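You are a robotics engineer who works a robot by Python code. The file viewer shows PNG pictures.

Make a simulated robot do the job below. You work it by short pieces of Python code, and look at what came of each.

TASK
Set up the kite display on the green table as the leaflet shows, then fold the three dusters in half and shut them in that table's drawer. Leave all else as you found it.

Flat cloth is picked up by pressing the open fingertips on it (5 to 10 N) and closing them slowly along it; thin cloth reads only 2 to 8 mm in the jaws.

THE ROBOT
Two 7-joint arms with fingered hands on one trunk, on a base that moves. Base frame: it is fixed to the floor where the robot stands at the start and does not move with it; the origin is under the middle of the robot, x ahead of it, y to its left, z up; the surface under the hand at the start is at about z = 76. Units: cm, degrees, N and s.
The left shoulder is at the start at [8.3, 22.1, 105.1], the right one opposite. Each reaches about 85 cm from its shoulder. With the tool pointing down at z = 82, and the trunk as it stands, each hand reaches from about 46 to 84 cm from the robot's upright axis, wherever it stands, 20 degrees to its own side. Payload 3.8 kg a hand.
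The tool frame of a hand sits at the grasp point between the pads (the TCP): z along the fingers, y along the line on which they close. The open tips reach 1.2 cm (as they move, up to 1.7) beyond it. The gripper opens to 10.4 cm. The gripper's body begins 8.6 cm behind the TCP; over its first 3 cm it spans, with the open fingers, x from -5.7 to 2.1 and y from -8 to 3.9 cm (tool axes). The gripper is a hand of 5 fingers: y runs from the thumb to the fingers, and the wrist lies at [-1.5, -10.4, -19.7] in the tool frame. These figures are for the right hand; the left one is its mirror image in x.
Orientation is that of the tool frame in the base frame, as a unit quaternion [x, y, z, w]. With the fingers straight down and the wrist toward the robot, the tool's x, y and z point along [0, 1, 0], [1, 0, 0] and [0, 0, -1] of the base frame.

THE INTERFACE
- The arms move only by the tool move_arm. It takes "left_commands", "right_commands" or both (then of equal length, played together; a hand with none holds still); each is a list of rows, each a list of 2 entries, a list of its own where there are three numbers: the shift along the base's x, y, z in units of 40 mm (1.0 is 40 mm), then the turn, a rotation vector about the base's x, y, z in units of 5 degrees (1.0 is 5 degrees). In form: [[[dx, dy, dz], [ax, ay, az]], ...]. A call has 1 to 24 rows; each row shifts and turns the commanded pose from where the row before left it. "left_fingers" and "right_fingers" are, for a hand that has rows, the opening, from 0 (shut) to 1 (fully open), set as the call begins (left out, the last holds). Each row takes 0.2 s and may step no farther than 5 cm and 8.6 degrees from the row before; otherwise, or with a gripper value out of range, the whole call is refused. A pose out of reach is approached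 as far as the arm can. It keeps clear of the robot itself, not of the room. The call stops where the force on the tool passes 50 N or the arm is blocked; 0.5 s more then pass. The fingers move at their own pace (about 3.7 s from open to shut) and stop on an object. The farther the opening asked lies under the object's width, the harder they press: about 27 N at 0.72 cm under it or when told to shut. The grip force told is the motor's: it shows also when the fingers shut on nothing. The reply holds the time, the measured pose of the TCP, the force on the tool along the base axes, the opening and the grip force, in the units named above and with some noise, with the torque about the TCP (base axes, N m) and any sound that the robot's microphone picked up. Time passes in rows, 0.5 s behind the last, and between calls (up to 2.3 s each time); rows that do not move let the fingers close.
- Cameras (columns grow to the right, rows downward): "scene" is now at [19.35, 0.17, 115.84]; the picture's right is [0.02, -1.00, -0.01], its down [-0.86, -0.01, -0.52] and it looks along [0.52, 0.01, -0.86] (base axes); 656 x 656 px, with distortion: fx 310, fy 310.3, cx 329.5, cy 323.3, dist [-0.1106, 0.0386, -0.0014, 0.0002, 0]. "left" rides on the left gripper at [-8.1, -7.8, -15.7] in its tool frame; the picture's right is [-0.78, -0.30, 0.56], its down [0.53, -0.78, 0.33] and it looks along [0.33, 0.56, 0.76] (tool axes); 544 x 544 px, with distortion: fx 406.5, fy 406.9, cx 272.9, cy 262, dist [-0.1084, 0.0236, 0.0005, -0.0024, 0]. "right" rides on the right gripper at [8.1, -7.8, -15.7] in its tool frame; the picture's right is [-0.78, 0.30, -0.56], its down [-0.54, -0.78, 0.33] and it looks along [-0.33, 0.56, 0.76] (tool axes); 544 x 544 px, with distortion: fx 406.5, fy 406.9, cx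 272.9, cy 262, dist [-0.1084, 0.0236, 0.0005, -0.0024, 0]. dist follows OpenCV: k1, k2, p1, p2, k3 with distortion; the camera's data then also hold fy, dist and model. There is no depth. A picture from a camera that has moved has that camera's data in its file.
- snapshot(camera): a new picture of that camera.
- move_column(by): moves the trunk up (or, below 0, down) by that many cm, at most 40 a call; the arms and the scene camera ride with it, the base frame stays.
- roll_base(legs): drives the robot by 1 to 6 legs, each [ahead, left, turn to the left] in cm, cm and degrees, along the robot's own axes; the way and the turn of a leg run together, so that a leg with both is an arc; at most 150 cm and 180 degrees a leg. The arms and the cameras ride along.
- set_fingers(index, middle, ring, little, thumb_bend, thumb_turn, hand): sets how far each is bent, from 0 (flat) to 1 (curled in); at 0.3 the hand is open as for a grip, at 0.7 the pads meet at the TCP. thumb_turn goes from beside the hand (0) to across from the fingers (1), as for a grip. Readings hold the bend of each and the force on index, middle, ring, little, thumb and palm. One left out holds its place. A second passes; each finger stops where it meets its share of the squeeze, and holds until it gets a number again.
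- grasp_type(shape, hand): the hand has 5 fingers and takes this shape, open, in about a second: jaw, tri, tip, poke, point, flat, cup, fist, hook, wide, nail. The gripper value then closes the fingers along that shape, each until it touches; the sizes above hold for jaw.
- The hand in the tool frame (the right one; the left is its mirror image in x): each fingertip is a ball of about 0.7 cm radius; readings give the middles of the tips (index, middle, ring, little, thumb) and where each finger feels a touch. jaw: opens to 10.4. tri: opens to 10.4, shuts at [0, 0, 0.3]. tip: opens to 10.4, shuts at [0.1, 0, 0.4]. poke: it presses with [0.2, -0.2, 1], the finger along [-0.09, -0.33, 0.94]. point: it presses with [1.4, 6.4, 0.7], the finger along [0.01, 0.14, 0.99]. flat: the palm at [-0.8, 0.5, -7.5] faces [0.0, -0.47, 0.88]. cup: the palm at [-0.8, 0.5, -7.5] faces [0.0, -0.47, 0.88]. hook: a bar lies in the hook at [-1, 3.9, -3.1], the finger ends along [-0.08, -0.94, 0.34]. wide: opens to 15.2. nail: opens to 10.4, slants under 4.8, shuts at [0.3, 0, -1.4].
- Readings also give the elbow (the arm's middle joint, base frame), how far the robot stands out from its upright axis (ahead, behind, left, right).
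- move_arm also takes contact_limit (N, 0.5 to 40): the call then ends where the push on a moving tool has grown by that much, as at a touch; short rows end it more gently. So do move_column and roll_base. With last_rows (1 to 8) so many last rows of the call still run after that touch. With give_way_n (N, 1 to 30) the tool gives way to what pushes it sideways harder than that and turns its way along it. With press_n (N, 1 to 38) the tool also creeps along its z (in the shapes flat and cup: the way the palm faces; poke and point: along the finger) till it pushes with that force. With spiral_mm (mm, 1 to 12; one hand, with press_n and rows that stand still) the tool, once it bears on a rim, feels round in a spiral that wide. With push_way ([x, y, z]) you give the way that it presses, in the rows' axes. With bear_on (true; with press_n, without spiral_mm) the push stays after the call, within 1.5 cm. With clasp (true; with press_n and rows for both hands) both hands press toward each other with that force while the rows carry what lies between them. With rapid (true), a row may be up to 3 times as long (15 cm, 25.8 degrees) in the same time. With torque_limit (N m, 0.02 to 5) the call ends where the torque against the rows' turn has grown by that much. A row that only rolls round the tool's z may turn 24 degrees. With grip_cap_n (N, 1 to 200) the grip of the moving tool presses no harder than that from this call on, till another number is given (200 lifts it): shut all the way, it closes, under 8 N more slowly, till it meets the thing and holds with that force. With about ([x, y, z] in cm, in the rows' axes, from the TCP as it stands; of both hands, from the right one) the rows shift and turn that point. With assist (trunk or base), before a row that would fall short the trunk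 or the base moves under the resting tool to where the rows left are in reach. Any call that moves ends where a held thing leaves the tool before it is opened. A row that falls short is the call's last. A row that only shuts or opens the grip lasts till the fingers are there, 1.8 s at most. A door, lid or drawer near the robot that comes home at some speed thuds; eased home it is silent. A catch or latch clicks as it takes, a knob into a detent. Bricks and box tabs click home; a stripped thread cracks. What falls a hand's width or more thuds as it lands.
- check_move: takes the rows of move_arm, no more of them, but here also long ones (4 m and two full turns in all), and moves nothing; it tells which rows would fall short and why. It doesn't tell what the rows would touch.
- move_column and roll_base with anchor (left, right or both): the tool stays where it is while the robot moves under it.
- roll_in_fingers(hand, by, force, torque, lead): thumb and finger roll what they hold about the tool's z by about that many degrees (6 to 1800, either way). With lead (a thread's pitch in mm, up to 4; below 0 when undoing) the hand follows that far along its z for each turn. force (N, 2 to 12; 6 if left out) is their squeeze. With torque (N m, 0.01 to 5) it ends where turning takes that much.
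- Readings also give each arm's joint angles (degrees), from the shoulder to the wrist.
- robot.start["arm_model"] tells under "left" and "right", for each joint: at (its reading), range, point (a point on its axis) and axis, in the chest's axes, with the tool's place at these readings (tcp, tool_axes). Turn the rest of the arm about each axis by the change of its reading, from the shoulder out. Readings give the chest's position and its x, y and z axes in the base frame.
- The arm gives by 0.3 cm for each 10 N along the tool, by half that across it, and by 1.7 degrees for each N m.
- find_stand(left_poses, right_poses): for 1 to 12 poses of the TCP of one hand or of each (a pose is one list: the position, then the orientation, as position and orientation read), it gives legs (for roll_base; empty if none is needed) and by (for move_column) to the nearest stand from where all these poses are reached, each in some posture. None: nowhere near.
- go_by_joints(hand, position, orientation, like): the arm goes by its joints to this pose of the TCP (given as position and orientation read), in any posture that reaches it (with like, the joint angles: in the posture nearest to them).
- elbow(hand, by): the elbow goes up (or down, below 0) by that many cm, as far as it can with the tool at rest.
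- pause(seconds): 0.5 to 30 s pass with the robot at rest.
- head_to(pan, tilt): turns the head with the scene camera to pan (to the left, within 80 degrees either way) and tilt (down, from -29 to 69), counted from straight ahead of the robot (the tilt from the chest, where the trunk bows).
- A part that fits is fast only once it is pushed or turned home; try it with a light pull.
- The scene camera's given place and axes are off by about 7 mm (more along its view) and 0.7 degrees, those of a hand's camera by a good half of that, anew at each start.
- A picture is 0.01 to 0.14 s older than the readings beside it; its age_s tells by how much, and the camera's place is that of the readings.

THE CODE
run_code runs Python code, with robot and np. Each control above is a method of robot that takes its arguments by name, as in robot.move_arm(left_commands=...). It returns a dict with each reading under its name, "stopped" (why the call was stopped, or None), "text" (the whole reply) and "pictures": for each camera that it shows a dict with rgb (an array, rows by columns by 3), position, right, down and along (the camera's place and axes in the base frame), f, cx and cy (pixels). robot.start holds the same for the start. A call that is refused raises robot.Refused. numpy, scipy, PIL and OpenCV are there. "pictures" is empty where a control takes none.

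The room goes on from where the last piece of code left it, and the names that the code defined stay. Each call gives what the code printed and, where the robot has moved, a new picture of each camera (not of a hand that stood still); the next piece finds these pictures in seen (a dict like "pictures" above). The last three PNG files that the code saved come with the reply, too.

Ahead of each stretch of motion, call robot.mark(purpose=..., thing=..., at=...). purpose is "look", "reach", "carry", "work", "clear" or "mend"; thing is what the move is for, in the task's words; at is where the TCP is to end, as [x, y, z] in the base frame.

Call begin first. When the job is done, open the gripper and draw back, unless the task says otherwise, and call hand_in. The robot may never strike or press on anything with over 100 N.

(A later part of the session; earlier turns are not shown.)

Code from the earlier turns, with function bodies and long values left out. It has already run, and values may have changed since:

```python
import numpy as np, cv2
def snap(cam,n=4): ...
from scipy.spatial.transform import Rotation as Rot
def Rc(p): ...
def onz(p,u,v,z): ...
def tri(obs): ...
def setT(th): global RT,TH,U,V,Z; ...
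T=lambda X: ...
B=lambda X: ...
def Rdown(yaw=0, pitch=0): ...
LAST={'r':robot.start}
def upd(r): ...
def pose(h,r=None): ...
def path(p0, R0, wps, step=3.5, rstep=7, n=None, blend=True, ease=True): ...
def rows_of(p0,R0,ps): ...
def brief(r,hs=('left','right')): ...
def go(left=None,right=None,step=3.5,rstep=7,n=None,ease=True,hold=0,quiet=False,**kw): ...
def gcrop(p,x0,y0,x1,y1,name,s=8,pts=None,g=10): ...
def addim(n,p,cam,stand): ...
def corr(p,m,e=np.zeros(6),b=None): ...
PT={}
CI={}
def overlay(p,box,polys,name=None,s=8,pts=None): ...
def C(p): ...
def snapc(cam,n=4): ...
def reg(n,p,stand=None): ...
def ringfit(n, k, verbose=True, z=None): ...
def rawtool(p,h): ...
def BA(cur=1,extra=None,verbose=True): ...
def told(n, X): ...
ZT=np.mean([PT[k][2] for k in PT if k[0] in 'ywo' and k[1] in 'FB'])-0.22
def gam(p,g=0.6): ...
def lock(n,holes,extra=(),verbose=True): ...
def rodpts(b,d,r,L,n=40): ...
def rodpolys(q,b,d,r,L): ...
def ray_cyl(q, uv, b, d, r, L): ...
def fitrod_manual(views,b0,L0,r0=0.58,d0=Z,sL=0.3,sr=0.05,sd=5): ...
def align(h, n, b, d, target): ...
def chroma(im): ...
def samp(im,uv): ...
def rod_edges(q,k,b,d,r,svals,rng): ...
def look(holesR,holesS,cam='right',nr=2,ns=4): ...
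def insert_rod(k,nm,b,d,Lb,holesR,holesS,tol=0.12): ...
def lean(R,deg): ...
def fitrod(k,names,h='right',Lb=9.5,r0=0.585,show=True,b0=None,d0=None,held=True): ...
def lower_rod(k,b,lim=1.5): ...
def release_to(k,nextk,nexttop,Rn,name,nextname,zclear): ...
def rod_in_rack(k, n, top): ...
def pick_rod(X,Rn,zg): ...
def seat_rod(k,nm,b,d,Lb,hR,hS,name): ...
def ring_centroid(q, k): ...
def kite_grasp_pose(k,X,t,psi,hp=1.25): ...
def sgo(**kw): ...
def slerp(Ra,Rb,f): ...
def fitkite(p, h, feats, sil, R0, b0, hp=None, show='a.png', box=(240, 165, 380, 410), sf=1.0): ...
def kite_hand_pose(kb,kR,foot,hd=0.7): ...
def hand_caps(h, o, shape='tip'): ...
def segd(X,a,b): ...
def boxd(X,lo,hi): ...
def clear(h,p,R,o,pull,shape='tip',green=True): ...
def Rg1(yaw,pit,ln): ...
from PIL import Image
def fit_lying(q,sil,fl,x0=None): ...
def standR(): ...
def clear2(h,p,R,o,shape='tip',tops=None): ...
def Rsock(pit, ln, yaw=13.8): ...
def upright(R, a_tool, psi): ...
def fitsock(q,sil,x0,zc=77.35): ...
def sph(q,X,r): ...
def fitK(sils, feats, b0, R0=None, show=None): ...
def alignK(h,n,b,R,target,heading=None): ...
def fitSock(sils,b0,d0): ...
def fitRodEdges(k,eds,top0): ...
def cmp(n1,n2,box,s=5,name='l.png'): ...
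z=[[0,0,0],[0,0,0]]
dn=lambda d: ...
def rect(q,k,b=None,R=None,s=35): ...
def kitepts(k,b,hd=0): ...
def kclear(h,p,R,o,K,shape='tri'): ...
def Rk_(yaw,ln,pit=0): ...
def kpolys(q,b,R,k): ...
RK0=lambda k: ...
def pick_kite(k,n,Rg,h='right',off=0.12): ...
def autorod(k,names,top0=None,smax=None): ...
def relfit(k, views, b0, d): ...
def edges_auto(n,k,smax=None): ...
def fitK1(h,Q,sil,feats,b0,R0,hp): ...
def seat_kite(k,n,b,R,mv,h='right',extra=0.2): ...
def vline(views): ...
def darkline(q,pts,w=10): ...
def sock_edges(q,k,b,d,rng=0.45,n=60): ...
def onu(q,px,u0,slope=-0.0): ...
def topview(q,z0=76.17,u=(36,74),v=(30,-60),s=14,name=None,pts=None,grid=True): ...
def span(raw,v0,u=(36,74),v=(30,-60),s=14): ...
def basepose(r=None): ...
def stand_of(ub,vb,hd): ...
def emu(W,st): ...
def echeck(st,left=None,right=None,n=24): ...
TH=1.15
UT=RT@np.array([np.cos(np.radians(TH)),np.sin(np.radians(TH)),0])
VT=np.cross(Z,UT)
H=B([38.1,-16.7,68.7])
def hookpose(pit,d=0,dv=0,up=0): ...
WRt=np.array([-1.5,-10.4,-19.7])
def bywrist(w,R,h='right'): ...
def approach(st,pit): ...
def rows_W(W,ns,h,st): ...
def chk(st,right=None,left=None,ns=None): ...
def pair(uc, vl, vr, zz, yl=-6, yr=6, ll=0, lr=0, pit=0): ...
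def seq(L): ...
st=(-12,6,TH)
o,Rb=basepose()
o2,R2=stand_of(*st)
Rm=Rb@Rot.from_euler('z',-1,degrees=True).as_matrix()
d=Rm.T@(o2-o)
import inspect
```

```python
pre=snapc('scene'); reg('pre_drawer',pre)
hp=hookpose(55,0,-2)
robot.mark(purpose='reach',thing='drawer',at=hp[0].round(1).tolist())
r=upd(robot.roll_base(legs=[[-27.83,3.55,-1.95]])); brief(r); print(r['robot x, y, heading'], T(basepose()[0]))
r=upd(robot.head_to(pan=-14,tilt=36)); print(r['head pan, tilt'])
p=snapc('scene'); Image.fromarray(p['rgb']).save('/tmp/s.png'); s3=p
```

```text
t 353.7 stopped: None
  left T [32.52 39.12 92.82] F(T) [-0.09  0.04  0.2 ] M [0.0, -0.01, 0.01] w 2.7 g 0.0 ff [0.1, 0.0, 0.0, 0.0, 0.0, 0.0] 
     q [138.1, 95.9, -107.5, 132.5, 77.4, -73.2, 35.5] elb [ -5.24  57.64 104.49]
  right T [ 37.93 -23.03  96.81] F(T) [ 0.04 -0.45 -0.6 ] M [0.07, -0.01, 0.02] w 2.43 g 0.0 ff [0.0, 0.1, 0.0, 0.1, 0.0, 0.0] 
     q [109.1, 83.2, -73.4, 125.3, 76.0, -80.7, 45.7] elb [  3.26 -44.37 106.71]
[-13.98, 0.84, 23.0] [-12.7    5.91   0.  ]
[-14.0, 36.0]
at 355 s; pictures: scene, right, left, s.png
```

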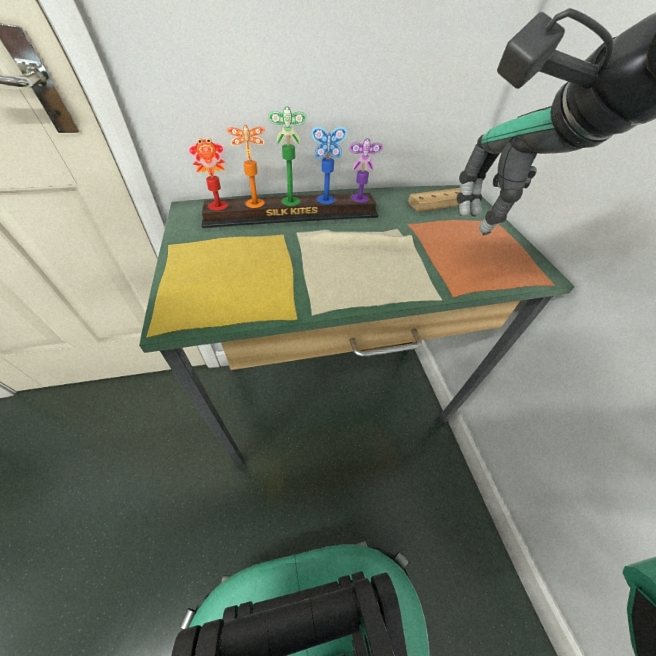

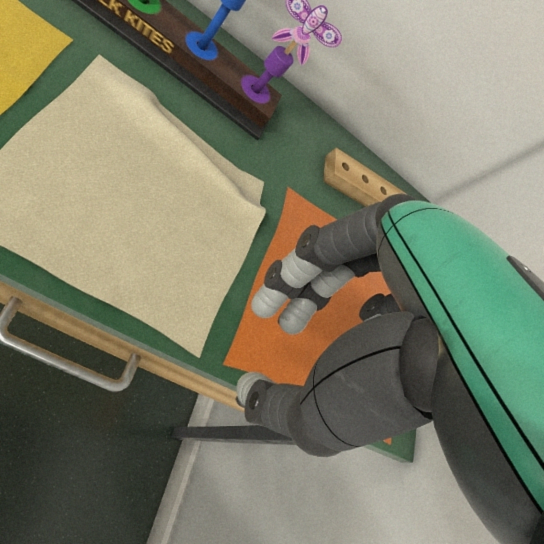

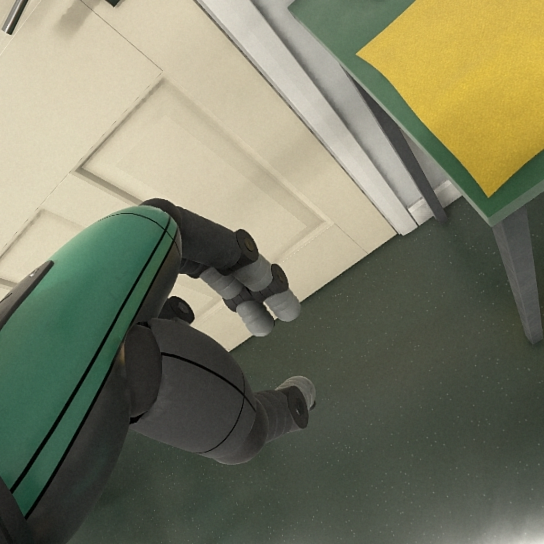

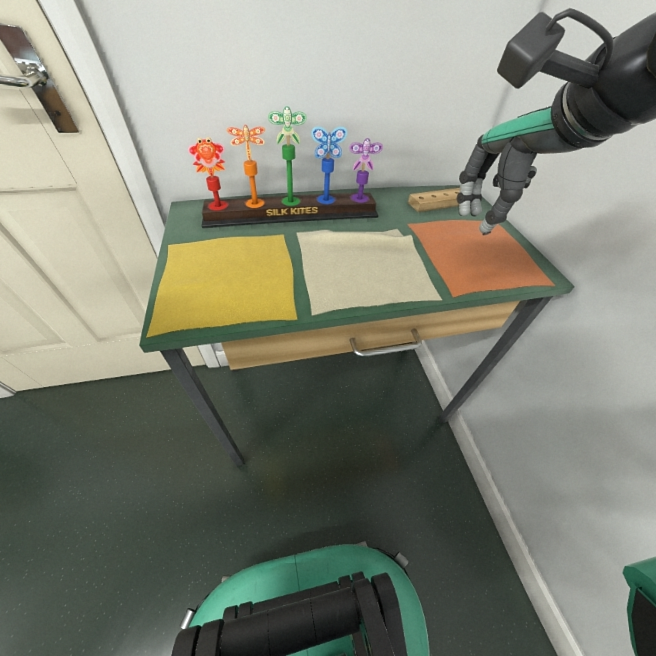

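```python
r3=snapc('right'); l3=snapc('left'); STAND=3
reg('s3',s3);reg('r3',r3);reg('l3',l3)
bar=np.array([H+VT*6.35,H-VT*6.35])
front=B(np.array([[40.85-0.02*v,v,zz] for v,zz in [(13.1,73.8),(-46.1,73.8),(-46.1,65.3),(13.1,65.3)]]))
edge=B(np.array([[40.85-0.02*v,v,75.95] for v in np.linspace(26,-58.3,20)]))
holes=[PT['h'+k] for k in 'rogbp'] if 'hr' in PT else None
print([k for k in PT])
overlay(CI['s3'],(120,90,600,400),[bar,front,np.r_[edge,edge[::-1]]],'/tmp/a.png',s=3,pts=holes)
overlay(CI['r3'],(0,0,420,480),[bar,np.r_[edge[8:],edge[8:][::-1]]],'/tmp/b.png',s=2,pts=holes)
a,_=topview(CI['pre_drawer'],u=(36,84),s=11);b,_=topview(CI['s3'],u=(36,84),s=11)
Image.fromarray(np.r_[a,b]).save('/tmp/c.png')
```

```text
['bkL', 'bkR', 'gkL', 'gkR', 'hb', 'hg', 'ho', 'hp', 'hr', 'oBL', 'oBR', 'oFL', 'oFR', 'okL', 'okR', 'pkL', 'pkR', 'tBL', 'tFR', 'tb', 'tg', 'to', 'tp', 'tr', 'wBL', 'wBR', 'wFL', 'wFR', 'yBL', 'yBR', 'yFL', 'yFR']
at 355 s; pictures: a.png, b.png, c.png
```

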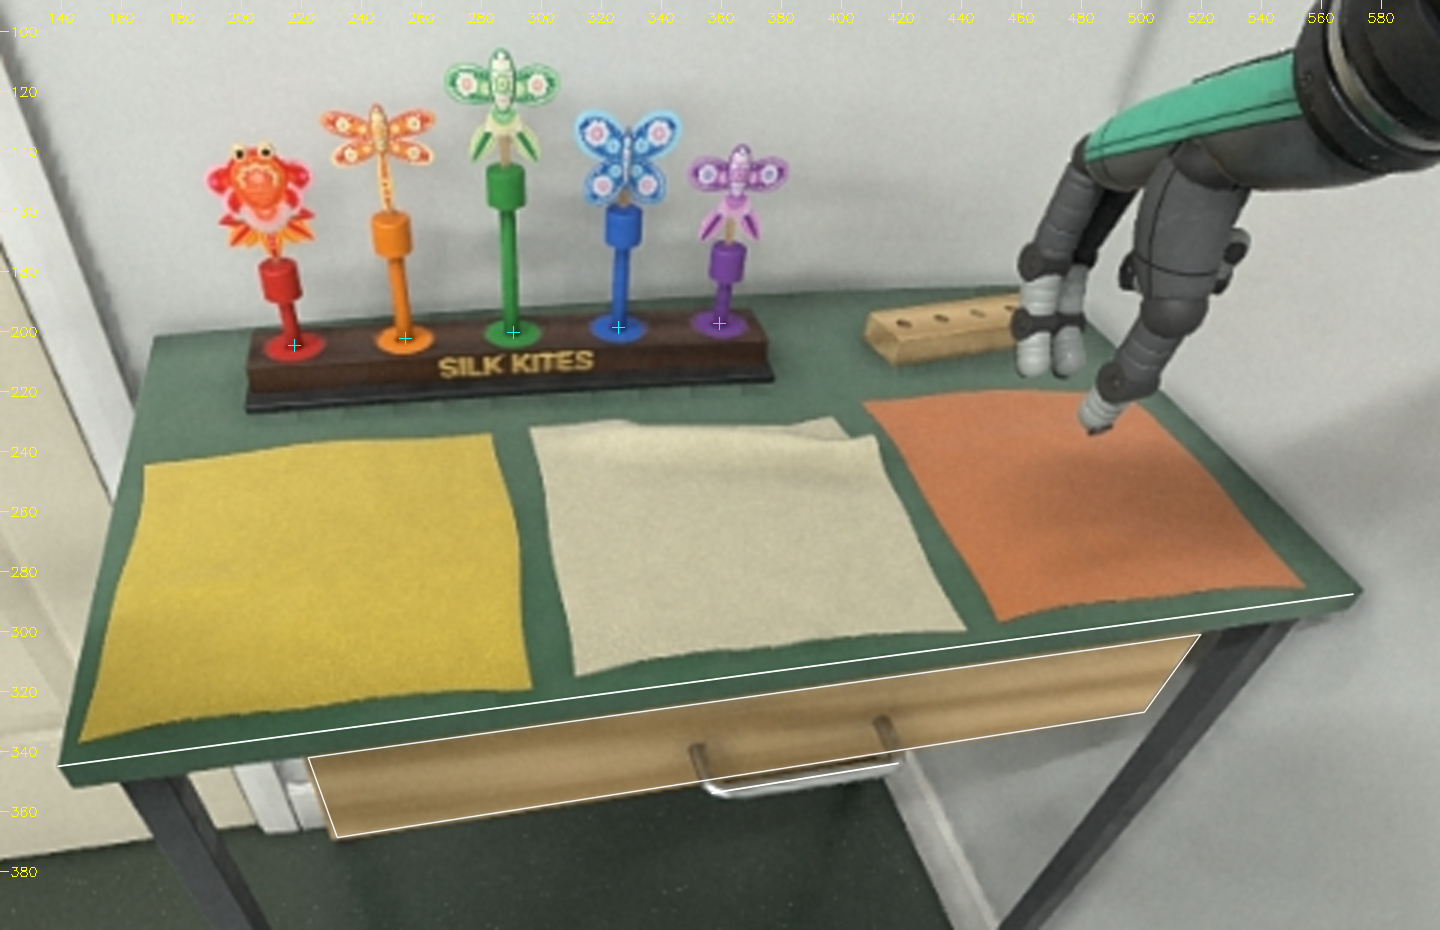

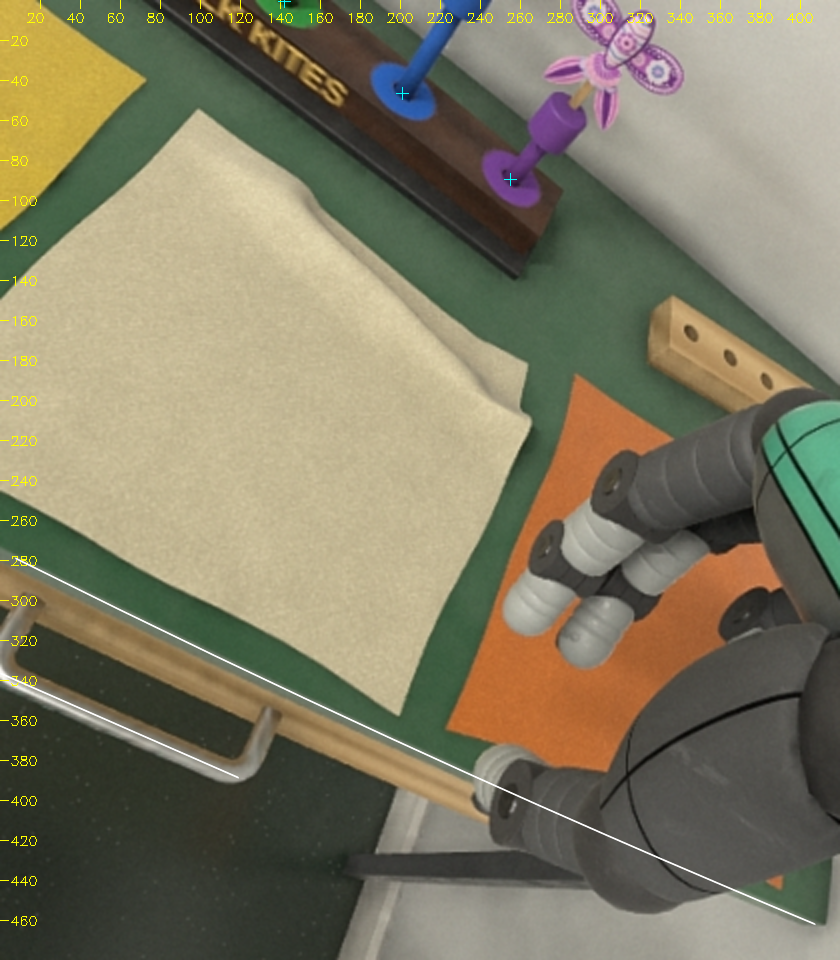

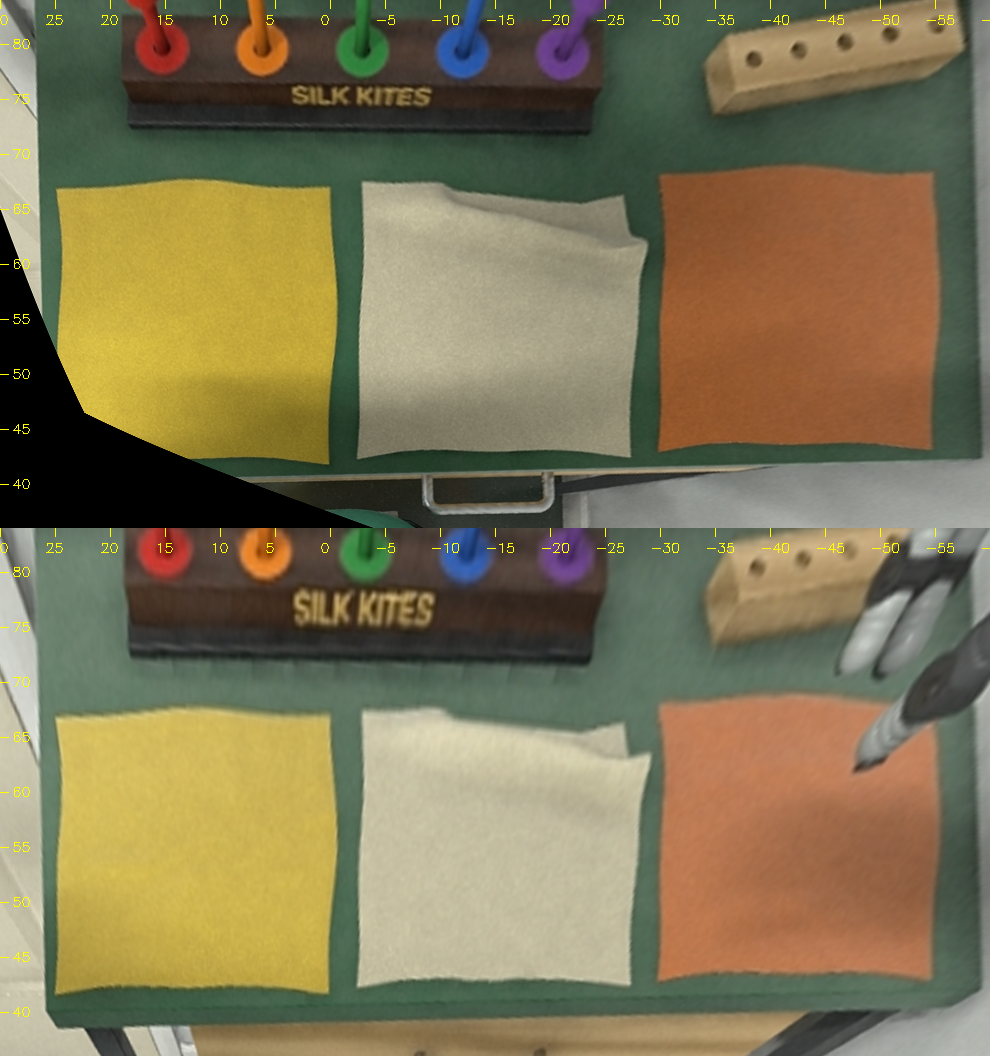

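```python
r=upd(robot.grasp_type(shape='hook',hand='right'))
print(r['right_fingertips'],r['right_bend'],r['right_gripper_width'])
s=snapc('scene');reg('s3h',s);rr=snapc('right');reg('r3h',rr)
gcrop(s,420,20,656,260,'/tmp/a.png',s=4,g=20)
Image.fromarray(rr['rgb']).save('/tmp/b.png')
```

```text
[[0.77, 3.5, -1.48], [-0.94, 4.02, -0.77], [-2.82, 3.29, -1.43], [-4.67, 2.56, -2.77], [4.93, 4.87, -4.2]] [0.57, 0.48, 0.55, 0.61, 0.34, 0.16] 4.0
at 356 s; pictures: scene, right, a.png, b.png
```

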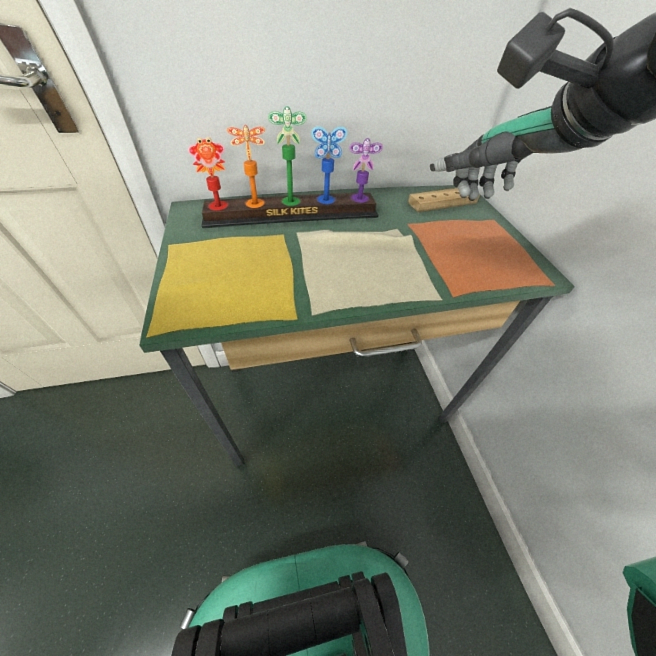

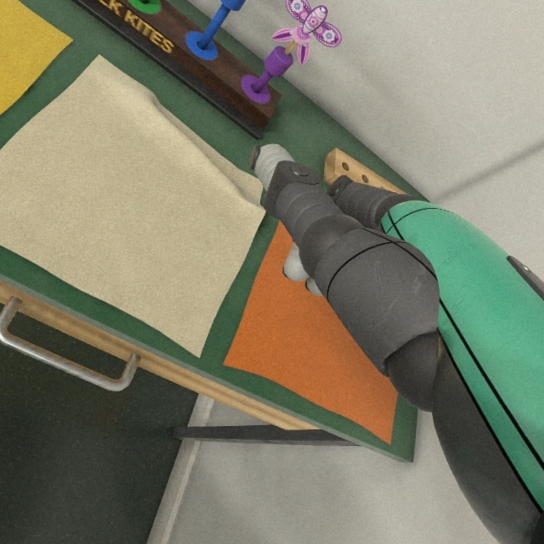

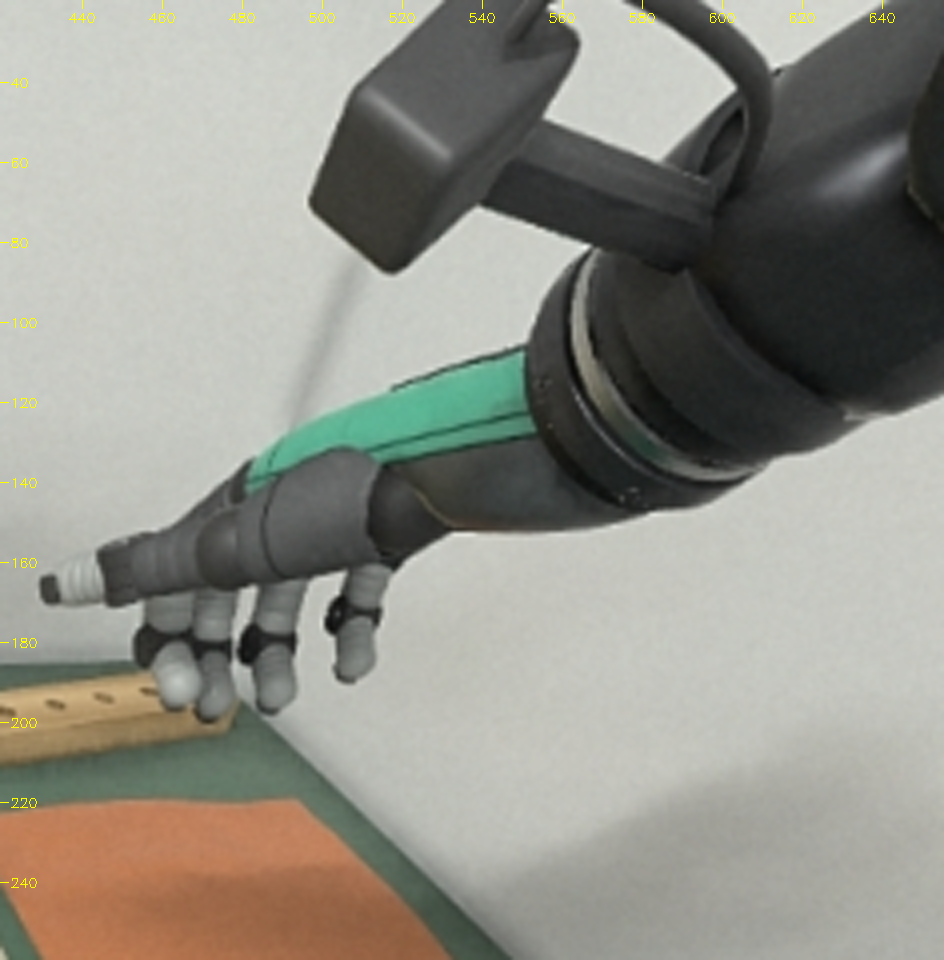

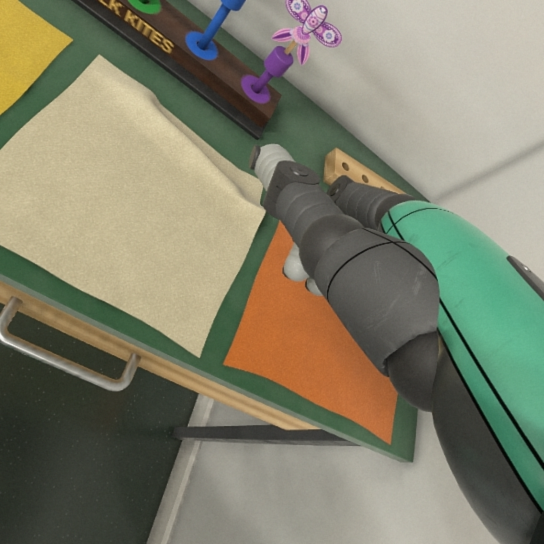

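```python
r=robot.snapshot(camera='scene');print(r.keys());print(r['text'][:600])
t=robot.check_move(right_commands=[z])['text'];print(t)
print([k for k in robot.start.keys()])
print(robot.start['arm_model']['right'].keys() if isinstance(robot.start['arm_model']['right'],dict) else robot.start['arm_model']['right'])
```

```text
dict_keys(['stopped', 'text', 'taken', 'pictures'])
taken
every row is in reach
right fingertips at the last pose, as now bent (base frame): [[46.6, -5.7, 98.4], [47.6, -7.2, 97.7], [47.6, -9.2, 98.4], [47.6, -11.2, 99.7], [46.5, -1.4, 101.1]]
['stopped', 'text', 'time', 'left_position', 'left_orientation', 'left_ft_force', 'left_moment', 'left_gripper_width', 'left_grasp_force', 'left_shape', 'left_bend', 'left_finger forces', 'left_fingertips', 'left_joint angles', 'left_elbow', 'right_position', 'right_orientation', 'right_ft_force', 'right_moment', 'right_gripper_width', 'right_grasp_force', 'right_shape', 'right_bend', 'right_finger forces', 'right_fingertips', 'right_joint angles', 'right_elbow', 'trunk travel left (down, up)', 'robot x, y, heading', 'stands out', 'chest position', 'chest axes', 'head pan, tilt', 'pictures', 'arm_model']
dict_keys(['at', 'range', 'point', 'axis', 'slides', 'tcp', 'tool_axes'])
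at 356 s; pictures: scene
```

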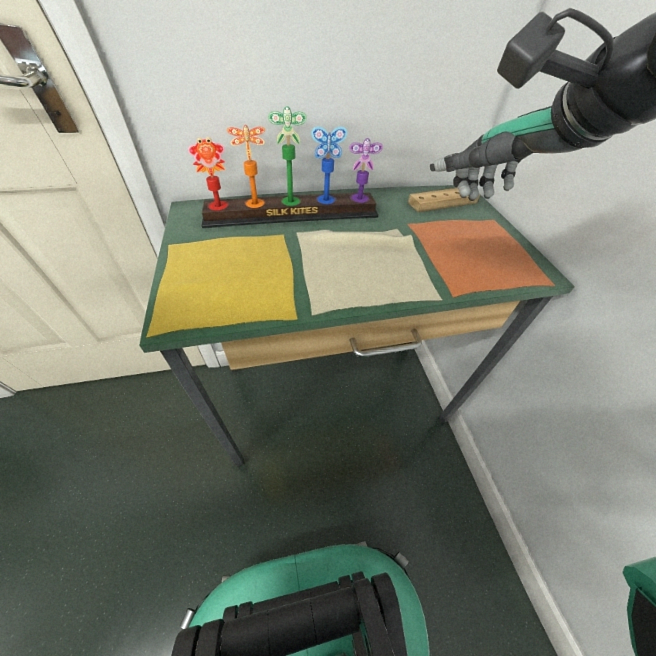

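```python
a=gcrop(r3,0,285,160,400,None,s=6); b=gcrop(s3,340,320,430,365,None,s=10); c=gcrop(pre,335,525,460,625,None,s=7)
for n,im in zip('abc',(a,b,c)): Image.fromarray(im).save(f'/tmp/{n}.png')
```

```text
at 356 s; pictures: a.png, b.png, c.png
```

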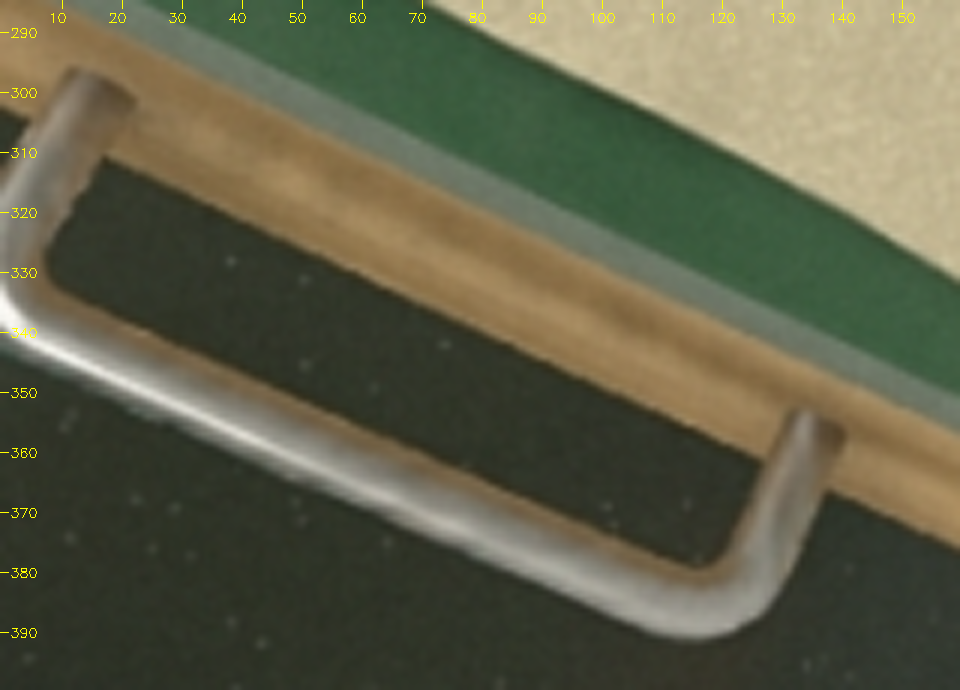

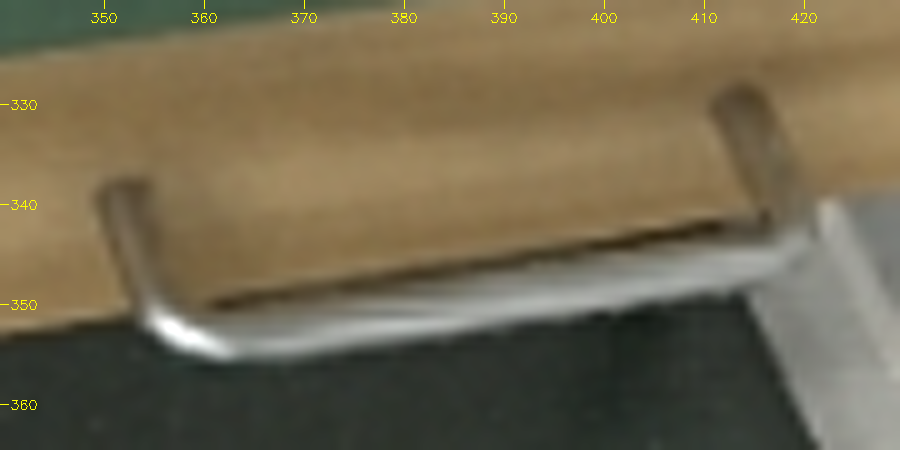

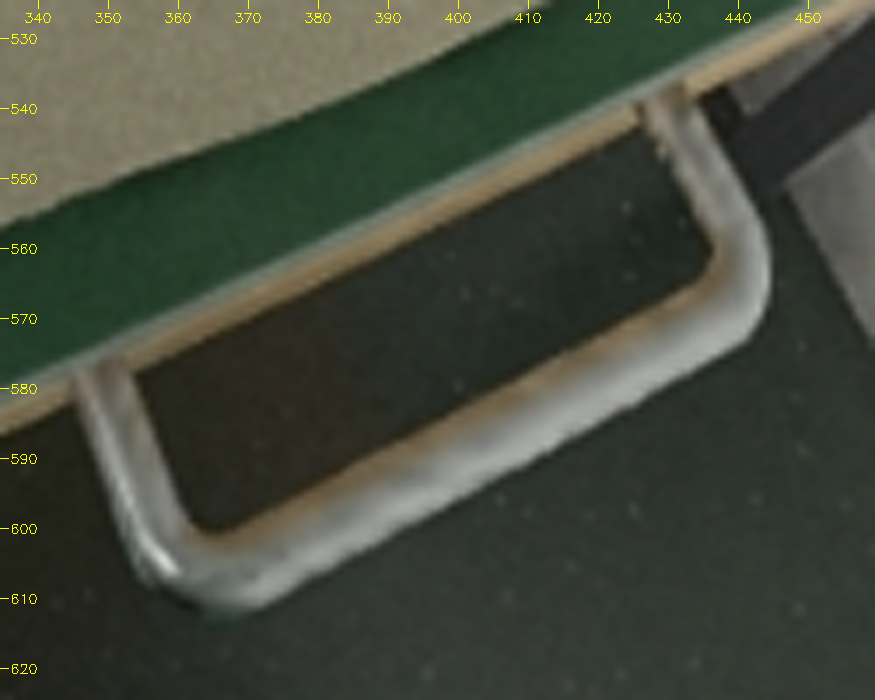

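```python
q1,q2,q3=CI['r3'],CI['s3'],CI['pre_drawer']
for nm,ob in dict(postL=[(q1,16.5,299.3),(q2,351.9,339.3),(q3,348.7,576.2)],postR=[(q1,136,355.6),(q2,413.4,330.2),(q3,429,537.8)]).items():
    X,res=tri(ob);print(nm,T(X).round(2),res.round(2), T(tri(ob[:2])[0]).round(2))
for zz in (68.4,68.7,69,69.3):
    print(zz,'r3',T(onz(q1,60,356.7,zz))[:2].round(2),T(onz(q1,60,368.8,zz))[:2].round(2),'s3',T(onz(q2,390,345.3,zz))[:2].round(2),T(onz(q2,390,352.5,zz))[:2].round(2),'pre',T(onz(q3,400,583.4,zz))[:2].round(2),T(onz(q3,400,595.4,zz))[:2].round(2))
```

```text
postL [ 41.73 -10.35  68.42] [0.11 0.07 0.09] [ 41.77 -10.31  68.33]
postR [ 42.   -23.37  68.37] [0.11 0.07 0.05] [ 42.05 -23.38  68.27]
68.4 r3 [ 38.7  -16.52] [ 37.67 -17.08] s3 [ 39.05 -17.36] [ 37.43 -16.82] pre [ 38.67 -16.59] [ 37.55 -15.96]
68.7 r3 [ 38.64 -16.51] [ 37.62 -17.06] s3 [ 38.85 -17.23] [ 37.24 -16.7 ] pre [ 38.65 -16.49] [ 37.54 -15.86]
69 r3 [ 38.59 -16.49] [ 37.57 -17.04] s3 [ 38.66 -17.1 ] [ 37.05 -16.57] pre [ 38.64 -16.39] [ 37.53 -15.77]
69.3 r3 [ 38.54 -16.48] [ 37.53 -17.03] s3 [ 38.46 -16.97] [ 36.86 -16.44] pre [ 38.62 -16.3 ] [ 37.53 -15.67]
at 356 s; pictures: none, as the robot has not moved
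```

```python
H=B([38.12,-16.85,68.45])
def hookpose(pit,d=0,dv=0,up=0):
    R=Rdown(TH,pit)
    tipI=R@np.array([-1.0,3.4,-1.5])   # mean of index and ring tips
    return H+UT*(0.56+0.7+0.28)-Z*1.15-tipI-UT*d+VT*dv+Z*up,R
hk=np.array([[0.77,3.5,-1.5,.7],[-0.94,4.0,-0.85,.7],[-2.82,3.3,-1.5,.7],[-4.3,5.7,-1.9,.7],[4.93,4.87,-4.25,.8],[-0.9,6.0,-1.6,.9],[0.8,5.5,-2.2,.9],[-2.8,5.3,-2.2,.9],[-0.9,6.5,-3.8,.9]])
def hclear(p,R,pts=hk,d=0):
    X=p+pts[:,:3]@R.T; u=(X-H)@UT+d; zz=X[:,2]
    bar=np.hypot(u,zz-H[2])-0.56-pts[:,3]
    top=np.hypot(np.maximum(3.06-d*0-(u-d),0),np.maximum(np.maximum(zz-ZT,73.8-zz),0))-pts[:,3]
    fr=np.hypot(np.maximum(3.73-u,0),np.maximum(np.maximum(zz-73.8,65.3-zz),0))-pts[:,3]
    return bar.min(),top.min(),fr.min()
pit=62
W=[bywrist([24,-20,99],Rdown(TH,10)),bywrist([15.5,-19,83],Rdown(TH,32)),hookpose(pit-6,1.2,-1.5,6),hookpose(pit,0.1,-1.5,3.2)]
P=path(*pose('right'),W,3.8,7.5)
for p,R in P: print(T(p).round(1),np.round(hclear(p,R),1))
for up in (2.5,2,1.5,1,.5,0): print(up,np.round(hclear(*hookpose(pit,0,-1.5,up)),2))
rows=rows_of(*pose('right'),P+[hookpose(pit,0,-1.5)]+[hookpose(pit,d,-1.5) for d in (8,16,21,25)])
print(len(rows));print(robot.check_move(right_commands=rows)['text'])
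```

```text
[ 37.7 -22.5  95.2] [26.7 19.5 21.7]
[ 37.7 -21.4  91.8] [23.4 16.3 18.4]
[ 37.7 -20.4  88.4] [20.2 13.  15.2]
[ 37.7 -19.3  85. ] [17.   9.7 11.9]
[ 37.6 -18.3  81.6] [13.8  6.5  8.6]
[ 36.8 -17.9  78.5] [11.   3.9  6.1]
[ 35.8 -17.5  75.5] [8.2 2.1 4.2]
[ 34.9 -17.2  72.4] [5.4 1.2 3.1]
[ 35.5 -17.2  71.3] [4.7 1.1 2.7]
[ 36.4 -17.2  70.7] [4.4 0.8 2.3]
[ 37.3 -17.3  70. ] [3.8 0.6 2. ]
[ 38.5 -17.3  68.4] [2.3 0.1 0.8]
[ 39.3 -17.3  66.8] [1.1 0.2 0.3]
2.5 [0.69 0.8  0.16]
2 [0.42 1.29 0.16]
1.5 [0.26 1.51 0.16]
1 [0.25 1.79 0.16]
0.5 [0.41 2.13 0.16]
0 [0.09 2.5  0.16]
18
every row is in reach
right fingertips at the last pose, as now bent (base frame): [[19.9, -10.5, 67.4], [21.4, -11.8, 67.5], [21.2, -13.8, 67.2], [20.6, -16.2, 67.2], [16.8, -7.4, 69.9]]
at 356 s; pictures: scene
```

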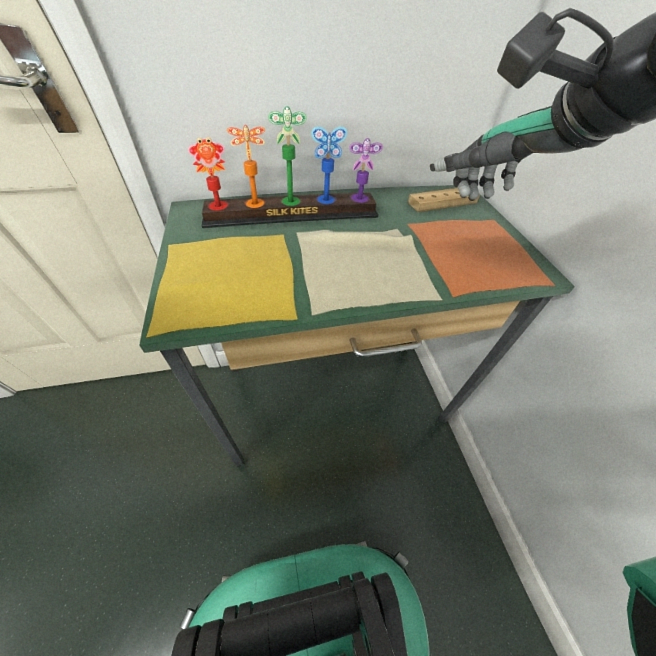

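```python
pit=65
W=[bywrist([23.5,-20,99],Rdown(TH,10)),bywrist([14.8,-19,83],Rdown(TH,33)),hookpose(pit-6,2.2,-1.5,6),hookpose(pit,0.7,-1.5,3.0)]
P=path(*pose('right'),W,3.8,7.5)
cl=np.array([hclear(p,R) for p,R in P]);print(cl.min(0))
t=robot.check_move(right_commands=rows_of(*pose('right'),P+[hookpose(pit,0,-1.5)]+[hookpose(pit,d,-1.5) for d in (8,16,21,25)]))['text'];print(t[:300])
if t.startswith('every') and cl.min()>0.5:
    robot.mark(purpose='reach',thing='drawer',at=hookpose(pit,0,-1.5,0.2)[0].round(1).tolist())
    r=upd(robot.set_fingers(little=0.25,hand='right'));print(r['right_fingertips'],r['right_bend'])
    r=sgo(right=W,step=3.8,rstep=7.5,grip_cap_n=200);print(r['right_fingertips'])
    s=snapc('scene');reg('s4',s);rr=snapc('right');reg('r4',rr)
    p,R=pose('right');tips=p+np.array(r['right_fingertips'])@R.T;print(T(tips).round(2))
    overlay(CI['s4'],(320,280,500,440),[np.array([H+VT*6,H-VT*6])],'/tmp/a.png',s=5,pts=tips)
```

```text
[0.67 0.74 0.98]
every row is in reach
right fingertips at the last pose, as now bent (base frame): [[19.9, -10.5, 67.4], [21.4, -11.8, 67.5], [21.2, -13.8, 67.2], [20.6, -16.2, 67.1], [16.6, -7.4, 69.8]]
[[0.77, 3.32, -1.61], [-1.07, 3.71, -1.05], [-2.82, 3.17, -1.55], [-4.46, 2.12, -2.5], [4.92, 4.74, -4.19]] [0.59, 0.53, 0.58, 0.66, 0.75, 0.14]
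t 360.9 stopped: None
  * right joints allow a turn about the tool's z of [190.0, -110.0]
  right T [ 38.87 -17.34  66.55] F(T) [-0.21  0.3   0.4 ] M [-0.01, 0.06, -0.06] w 3.52 g 0.3 ff [0.1, 0.1, 0.0, 0.1, 0.1, 0.0] 
     q [55.9, 56.7, -108.0, 98.8, -73.4, -86.0, 140.0] elb [  8.4  -38.45  90.9 ]
[[0.77, 3.32, -1.61], [-1.07, 3.71, -1.05], [-2.82, 3.17, -1.55], [-4.76, 5.71, -1.93], [4.92, 4.74, -4.19]]
[[ 38.78 -16.59  70.24]
 [ 39.5  -18.42  70.35]
 [ 38.86 -20.18  70.06]
 [ 39.63 -22.12  72.52]
 [ 36.94 -12.5   72.64]]
at 361 s; pictures: scene, right, a.png
```

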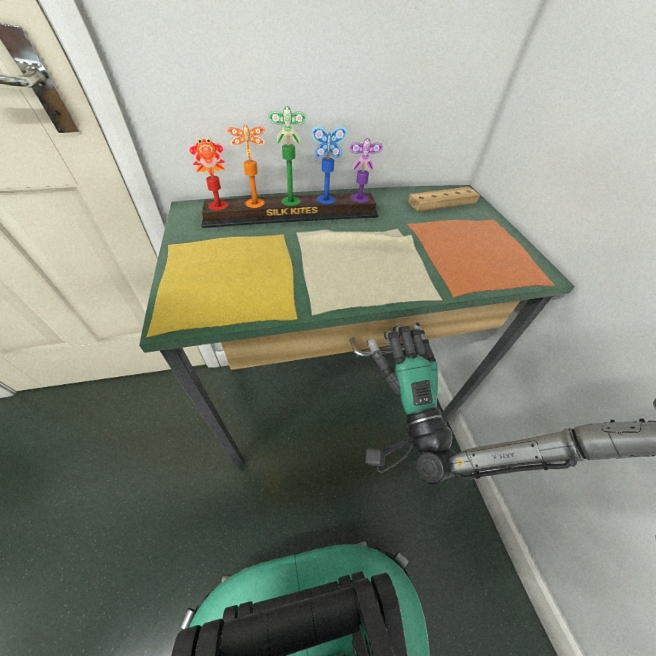

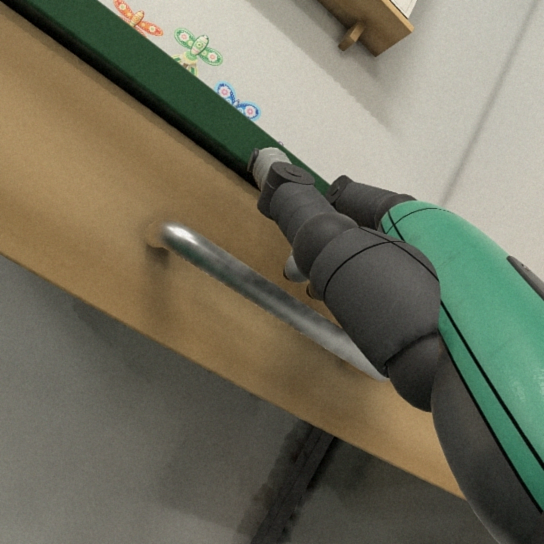

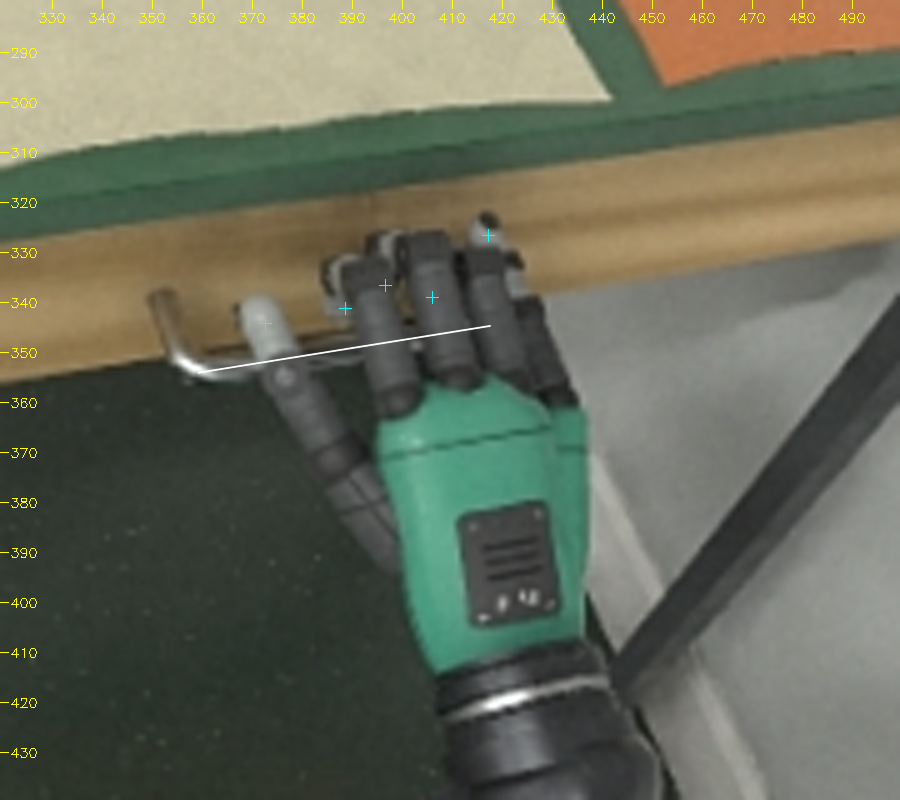

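```python
overlay(CI['r4'],(120,120,420,420),[np.array([H+VT*6,H-VT*6]),np.array([H+VT*6+Z*.56,H-VT*6+Z*.56]),np.array([H+VT*6-Z*.56,H-VT*6-Z*.56])],'/tmp/a.png',s=3,pts=np.r_[tips,[B([41.73,-10.35,68.42])]])
```

```text
at 361 s; pictures: a.png
```

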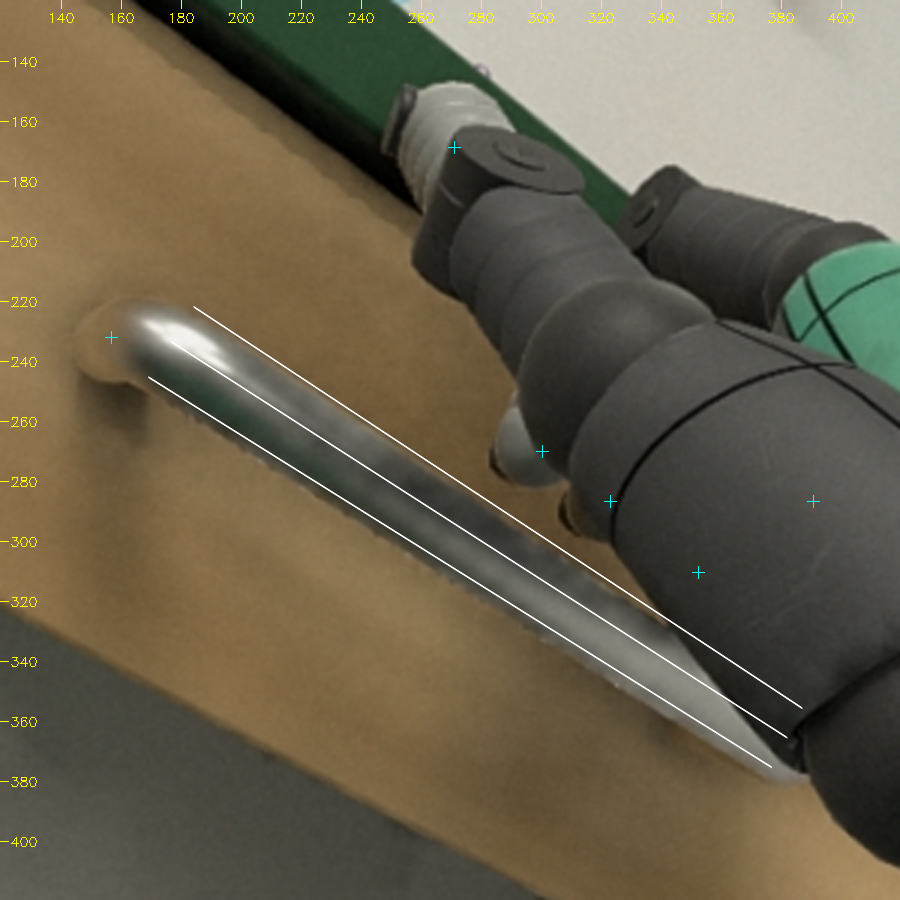

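```python
p,R=pose('right')
r=go(right=[(p+UT*0.8-Z*0.8,R),(p+UT*0.85-Z*2.75,R)],n=4,ease=False,contact_limit=8)
if not r['stopped']:
    p,R=pose('right');p_hook=p.copy();R_hook=R.copy()
    robot.mark(purpose='work',thing='drawer',at=(p-UT*23).round(1).tolist())
    r=go(right=[(p-UT*3,R)],n=5,ease=False,contact_limit=22)
    print(r['right_fingertips']);print([l for l in r['text'].split('\n') if 'sound' in l or 'heard' in l])
```

```text
t 362.6 stopped: None
  * right joints allow a turn about the tool's z of [190.0, -110.0]
  right T [ 39.7  -17.31  63.87] F(T) [-0.24  0.2   0.7 ] M [-0.02, 0.07, -0.05] w 3.52 g 0.2 ff [0.1, 0.0, 0.0, 0.1, 0.0, 0.0] 
     q [55.4, 52.0, -109.3, 91.4, -72.4, -86.6, 143.2] elb [  9.33 -36.88  89.4 ]
t 364.2 stopped: None
  * right_touch [[0.92, 3.86, -2.36], None, [-2.92, 3.8, -2.43], None, None]
  * right joints allow a turn about the tool's z of [170.0, -110.0]
  right T [ 36.83 -17.41  63.82] F(T) [ 2.26  0.83 -0.3 ] M [-0.07, 0.14, -0.01] w 3.52 g 0.9 ff [1.0, 0.0, 1.4, 0.0, 0.1, 0.0] 
     q [53.1, 54.0, -109.9, 94.8, -74.4, -89.3, 141.9] elb [  8.15 -37.62  89.5 ]
[[0.83, 3.37, -1.6], [-1.07, 3.71, -1.05], [-2.82, 3.17, -1.55], [-4.85, 5.99, -2.1], [4.92, 4.74, -4.19]]
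[]
at 364 s; pictures: scene, right
```

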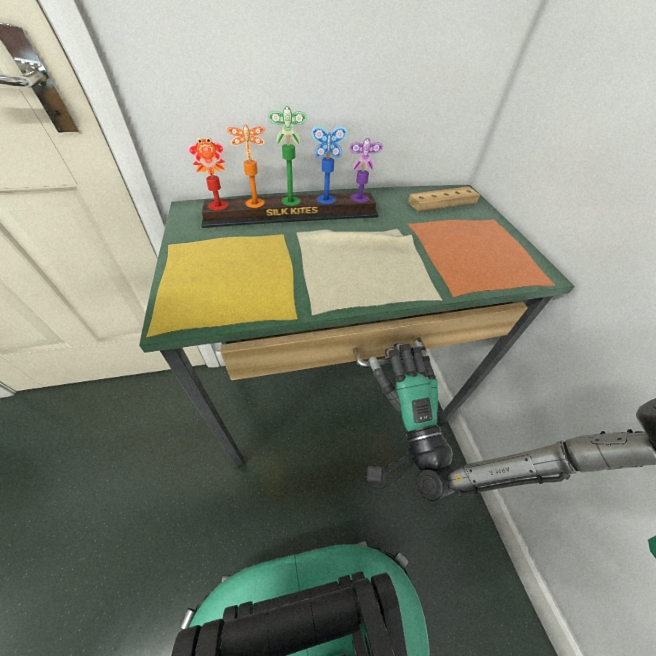

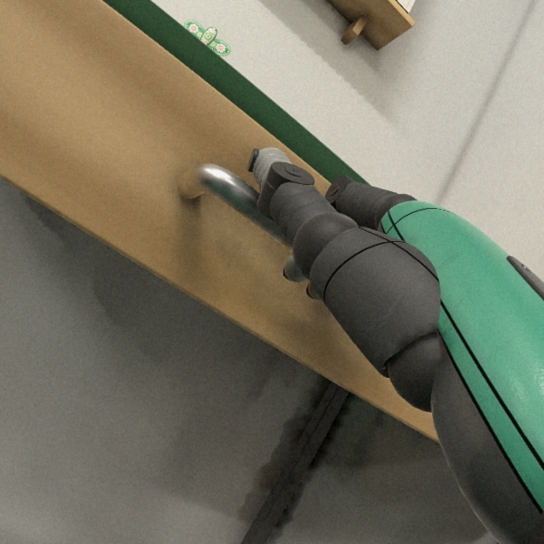

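```python
r=sgo(right=[(p_hook-UT*19,R_hook)],n=10)
s=snapc('scene');reg('s5',s);gcrop(s,180,240,620,520,'/tmp/a.png',s=3,g=20)
```

```text
t 366.6 stopped: None
  * right_touch [[0.96, 3.83, -2.43], None, [-2.87, 3.78, -2.41], None, None]
  * right joints allow a turn about the tool's z of [20.0, -110.0]
  right T [ 20.59 -17.64  63.88] F(T) [ 1.88 -0.42  0.6 ] M [-0.03, 0.15, 0.01] w 3.52 g 0.6 ff [0.8, 0.0, 1.1, 0.0, 0.1, 0.1] 
     q [33.3, 59.8, -109.3, 104.6, -90.0, -104.2, 135.9] elb [  1.48 -39.59  88.78]
at 367 s; pictures: scene, right, a.png
```

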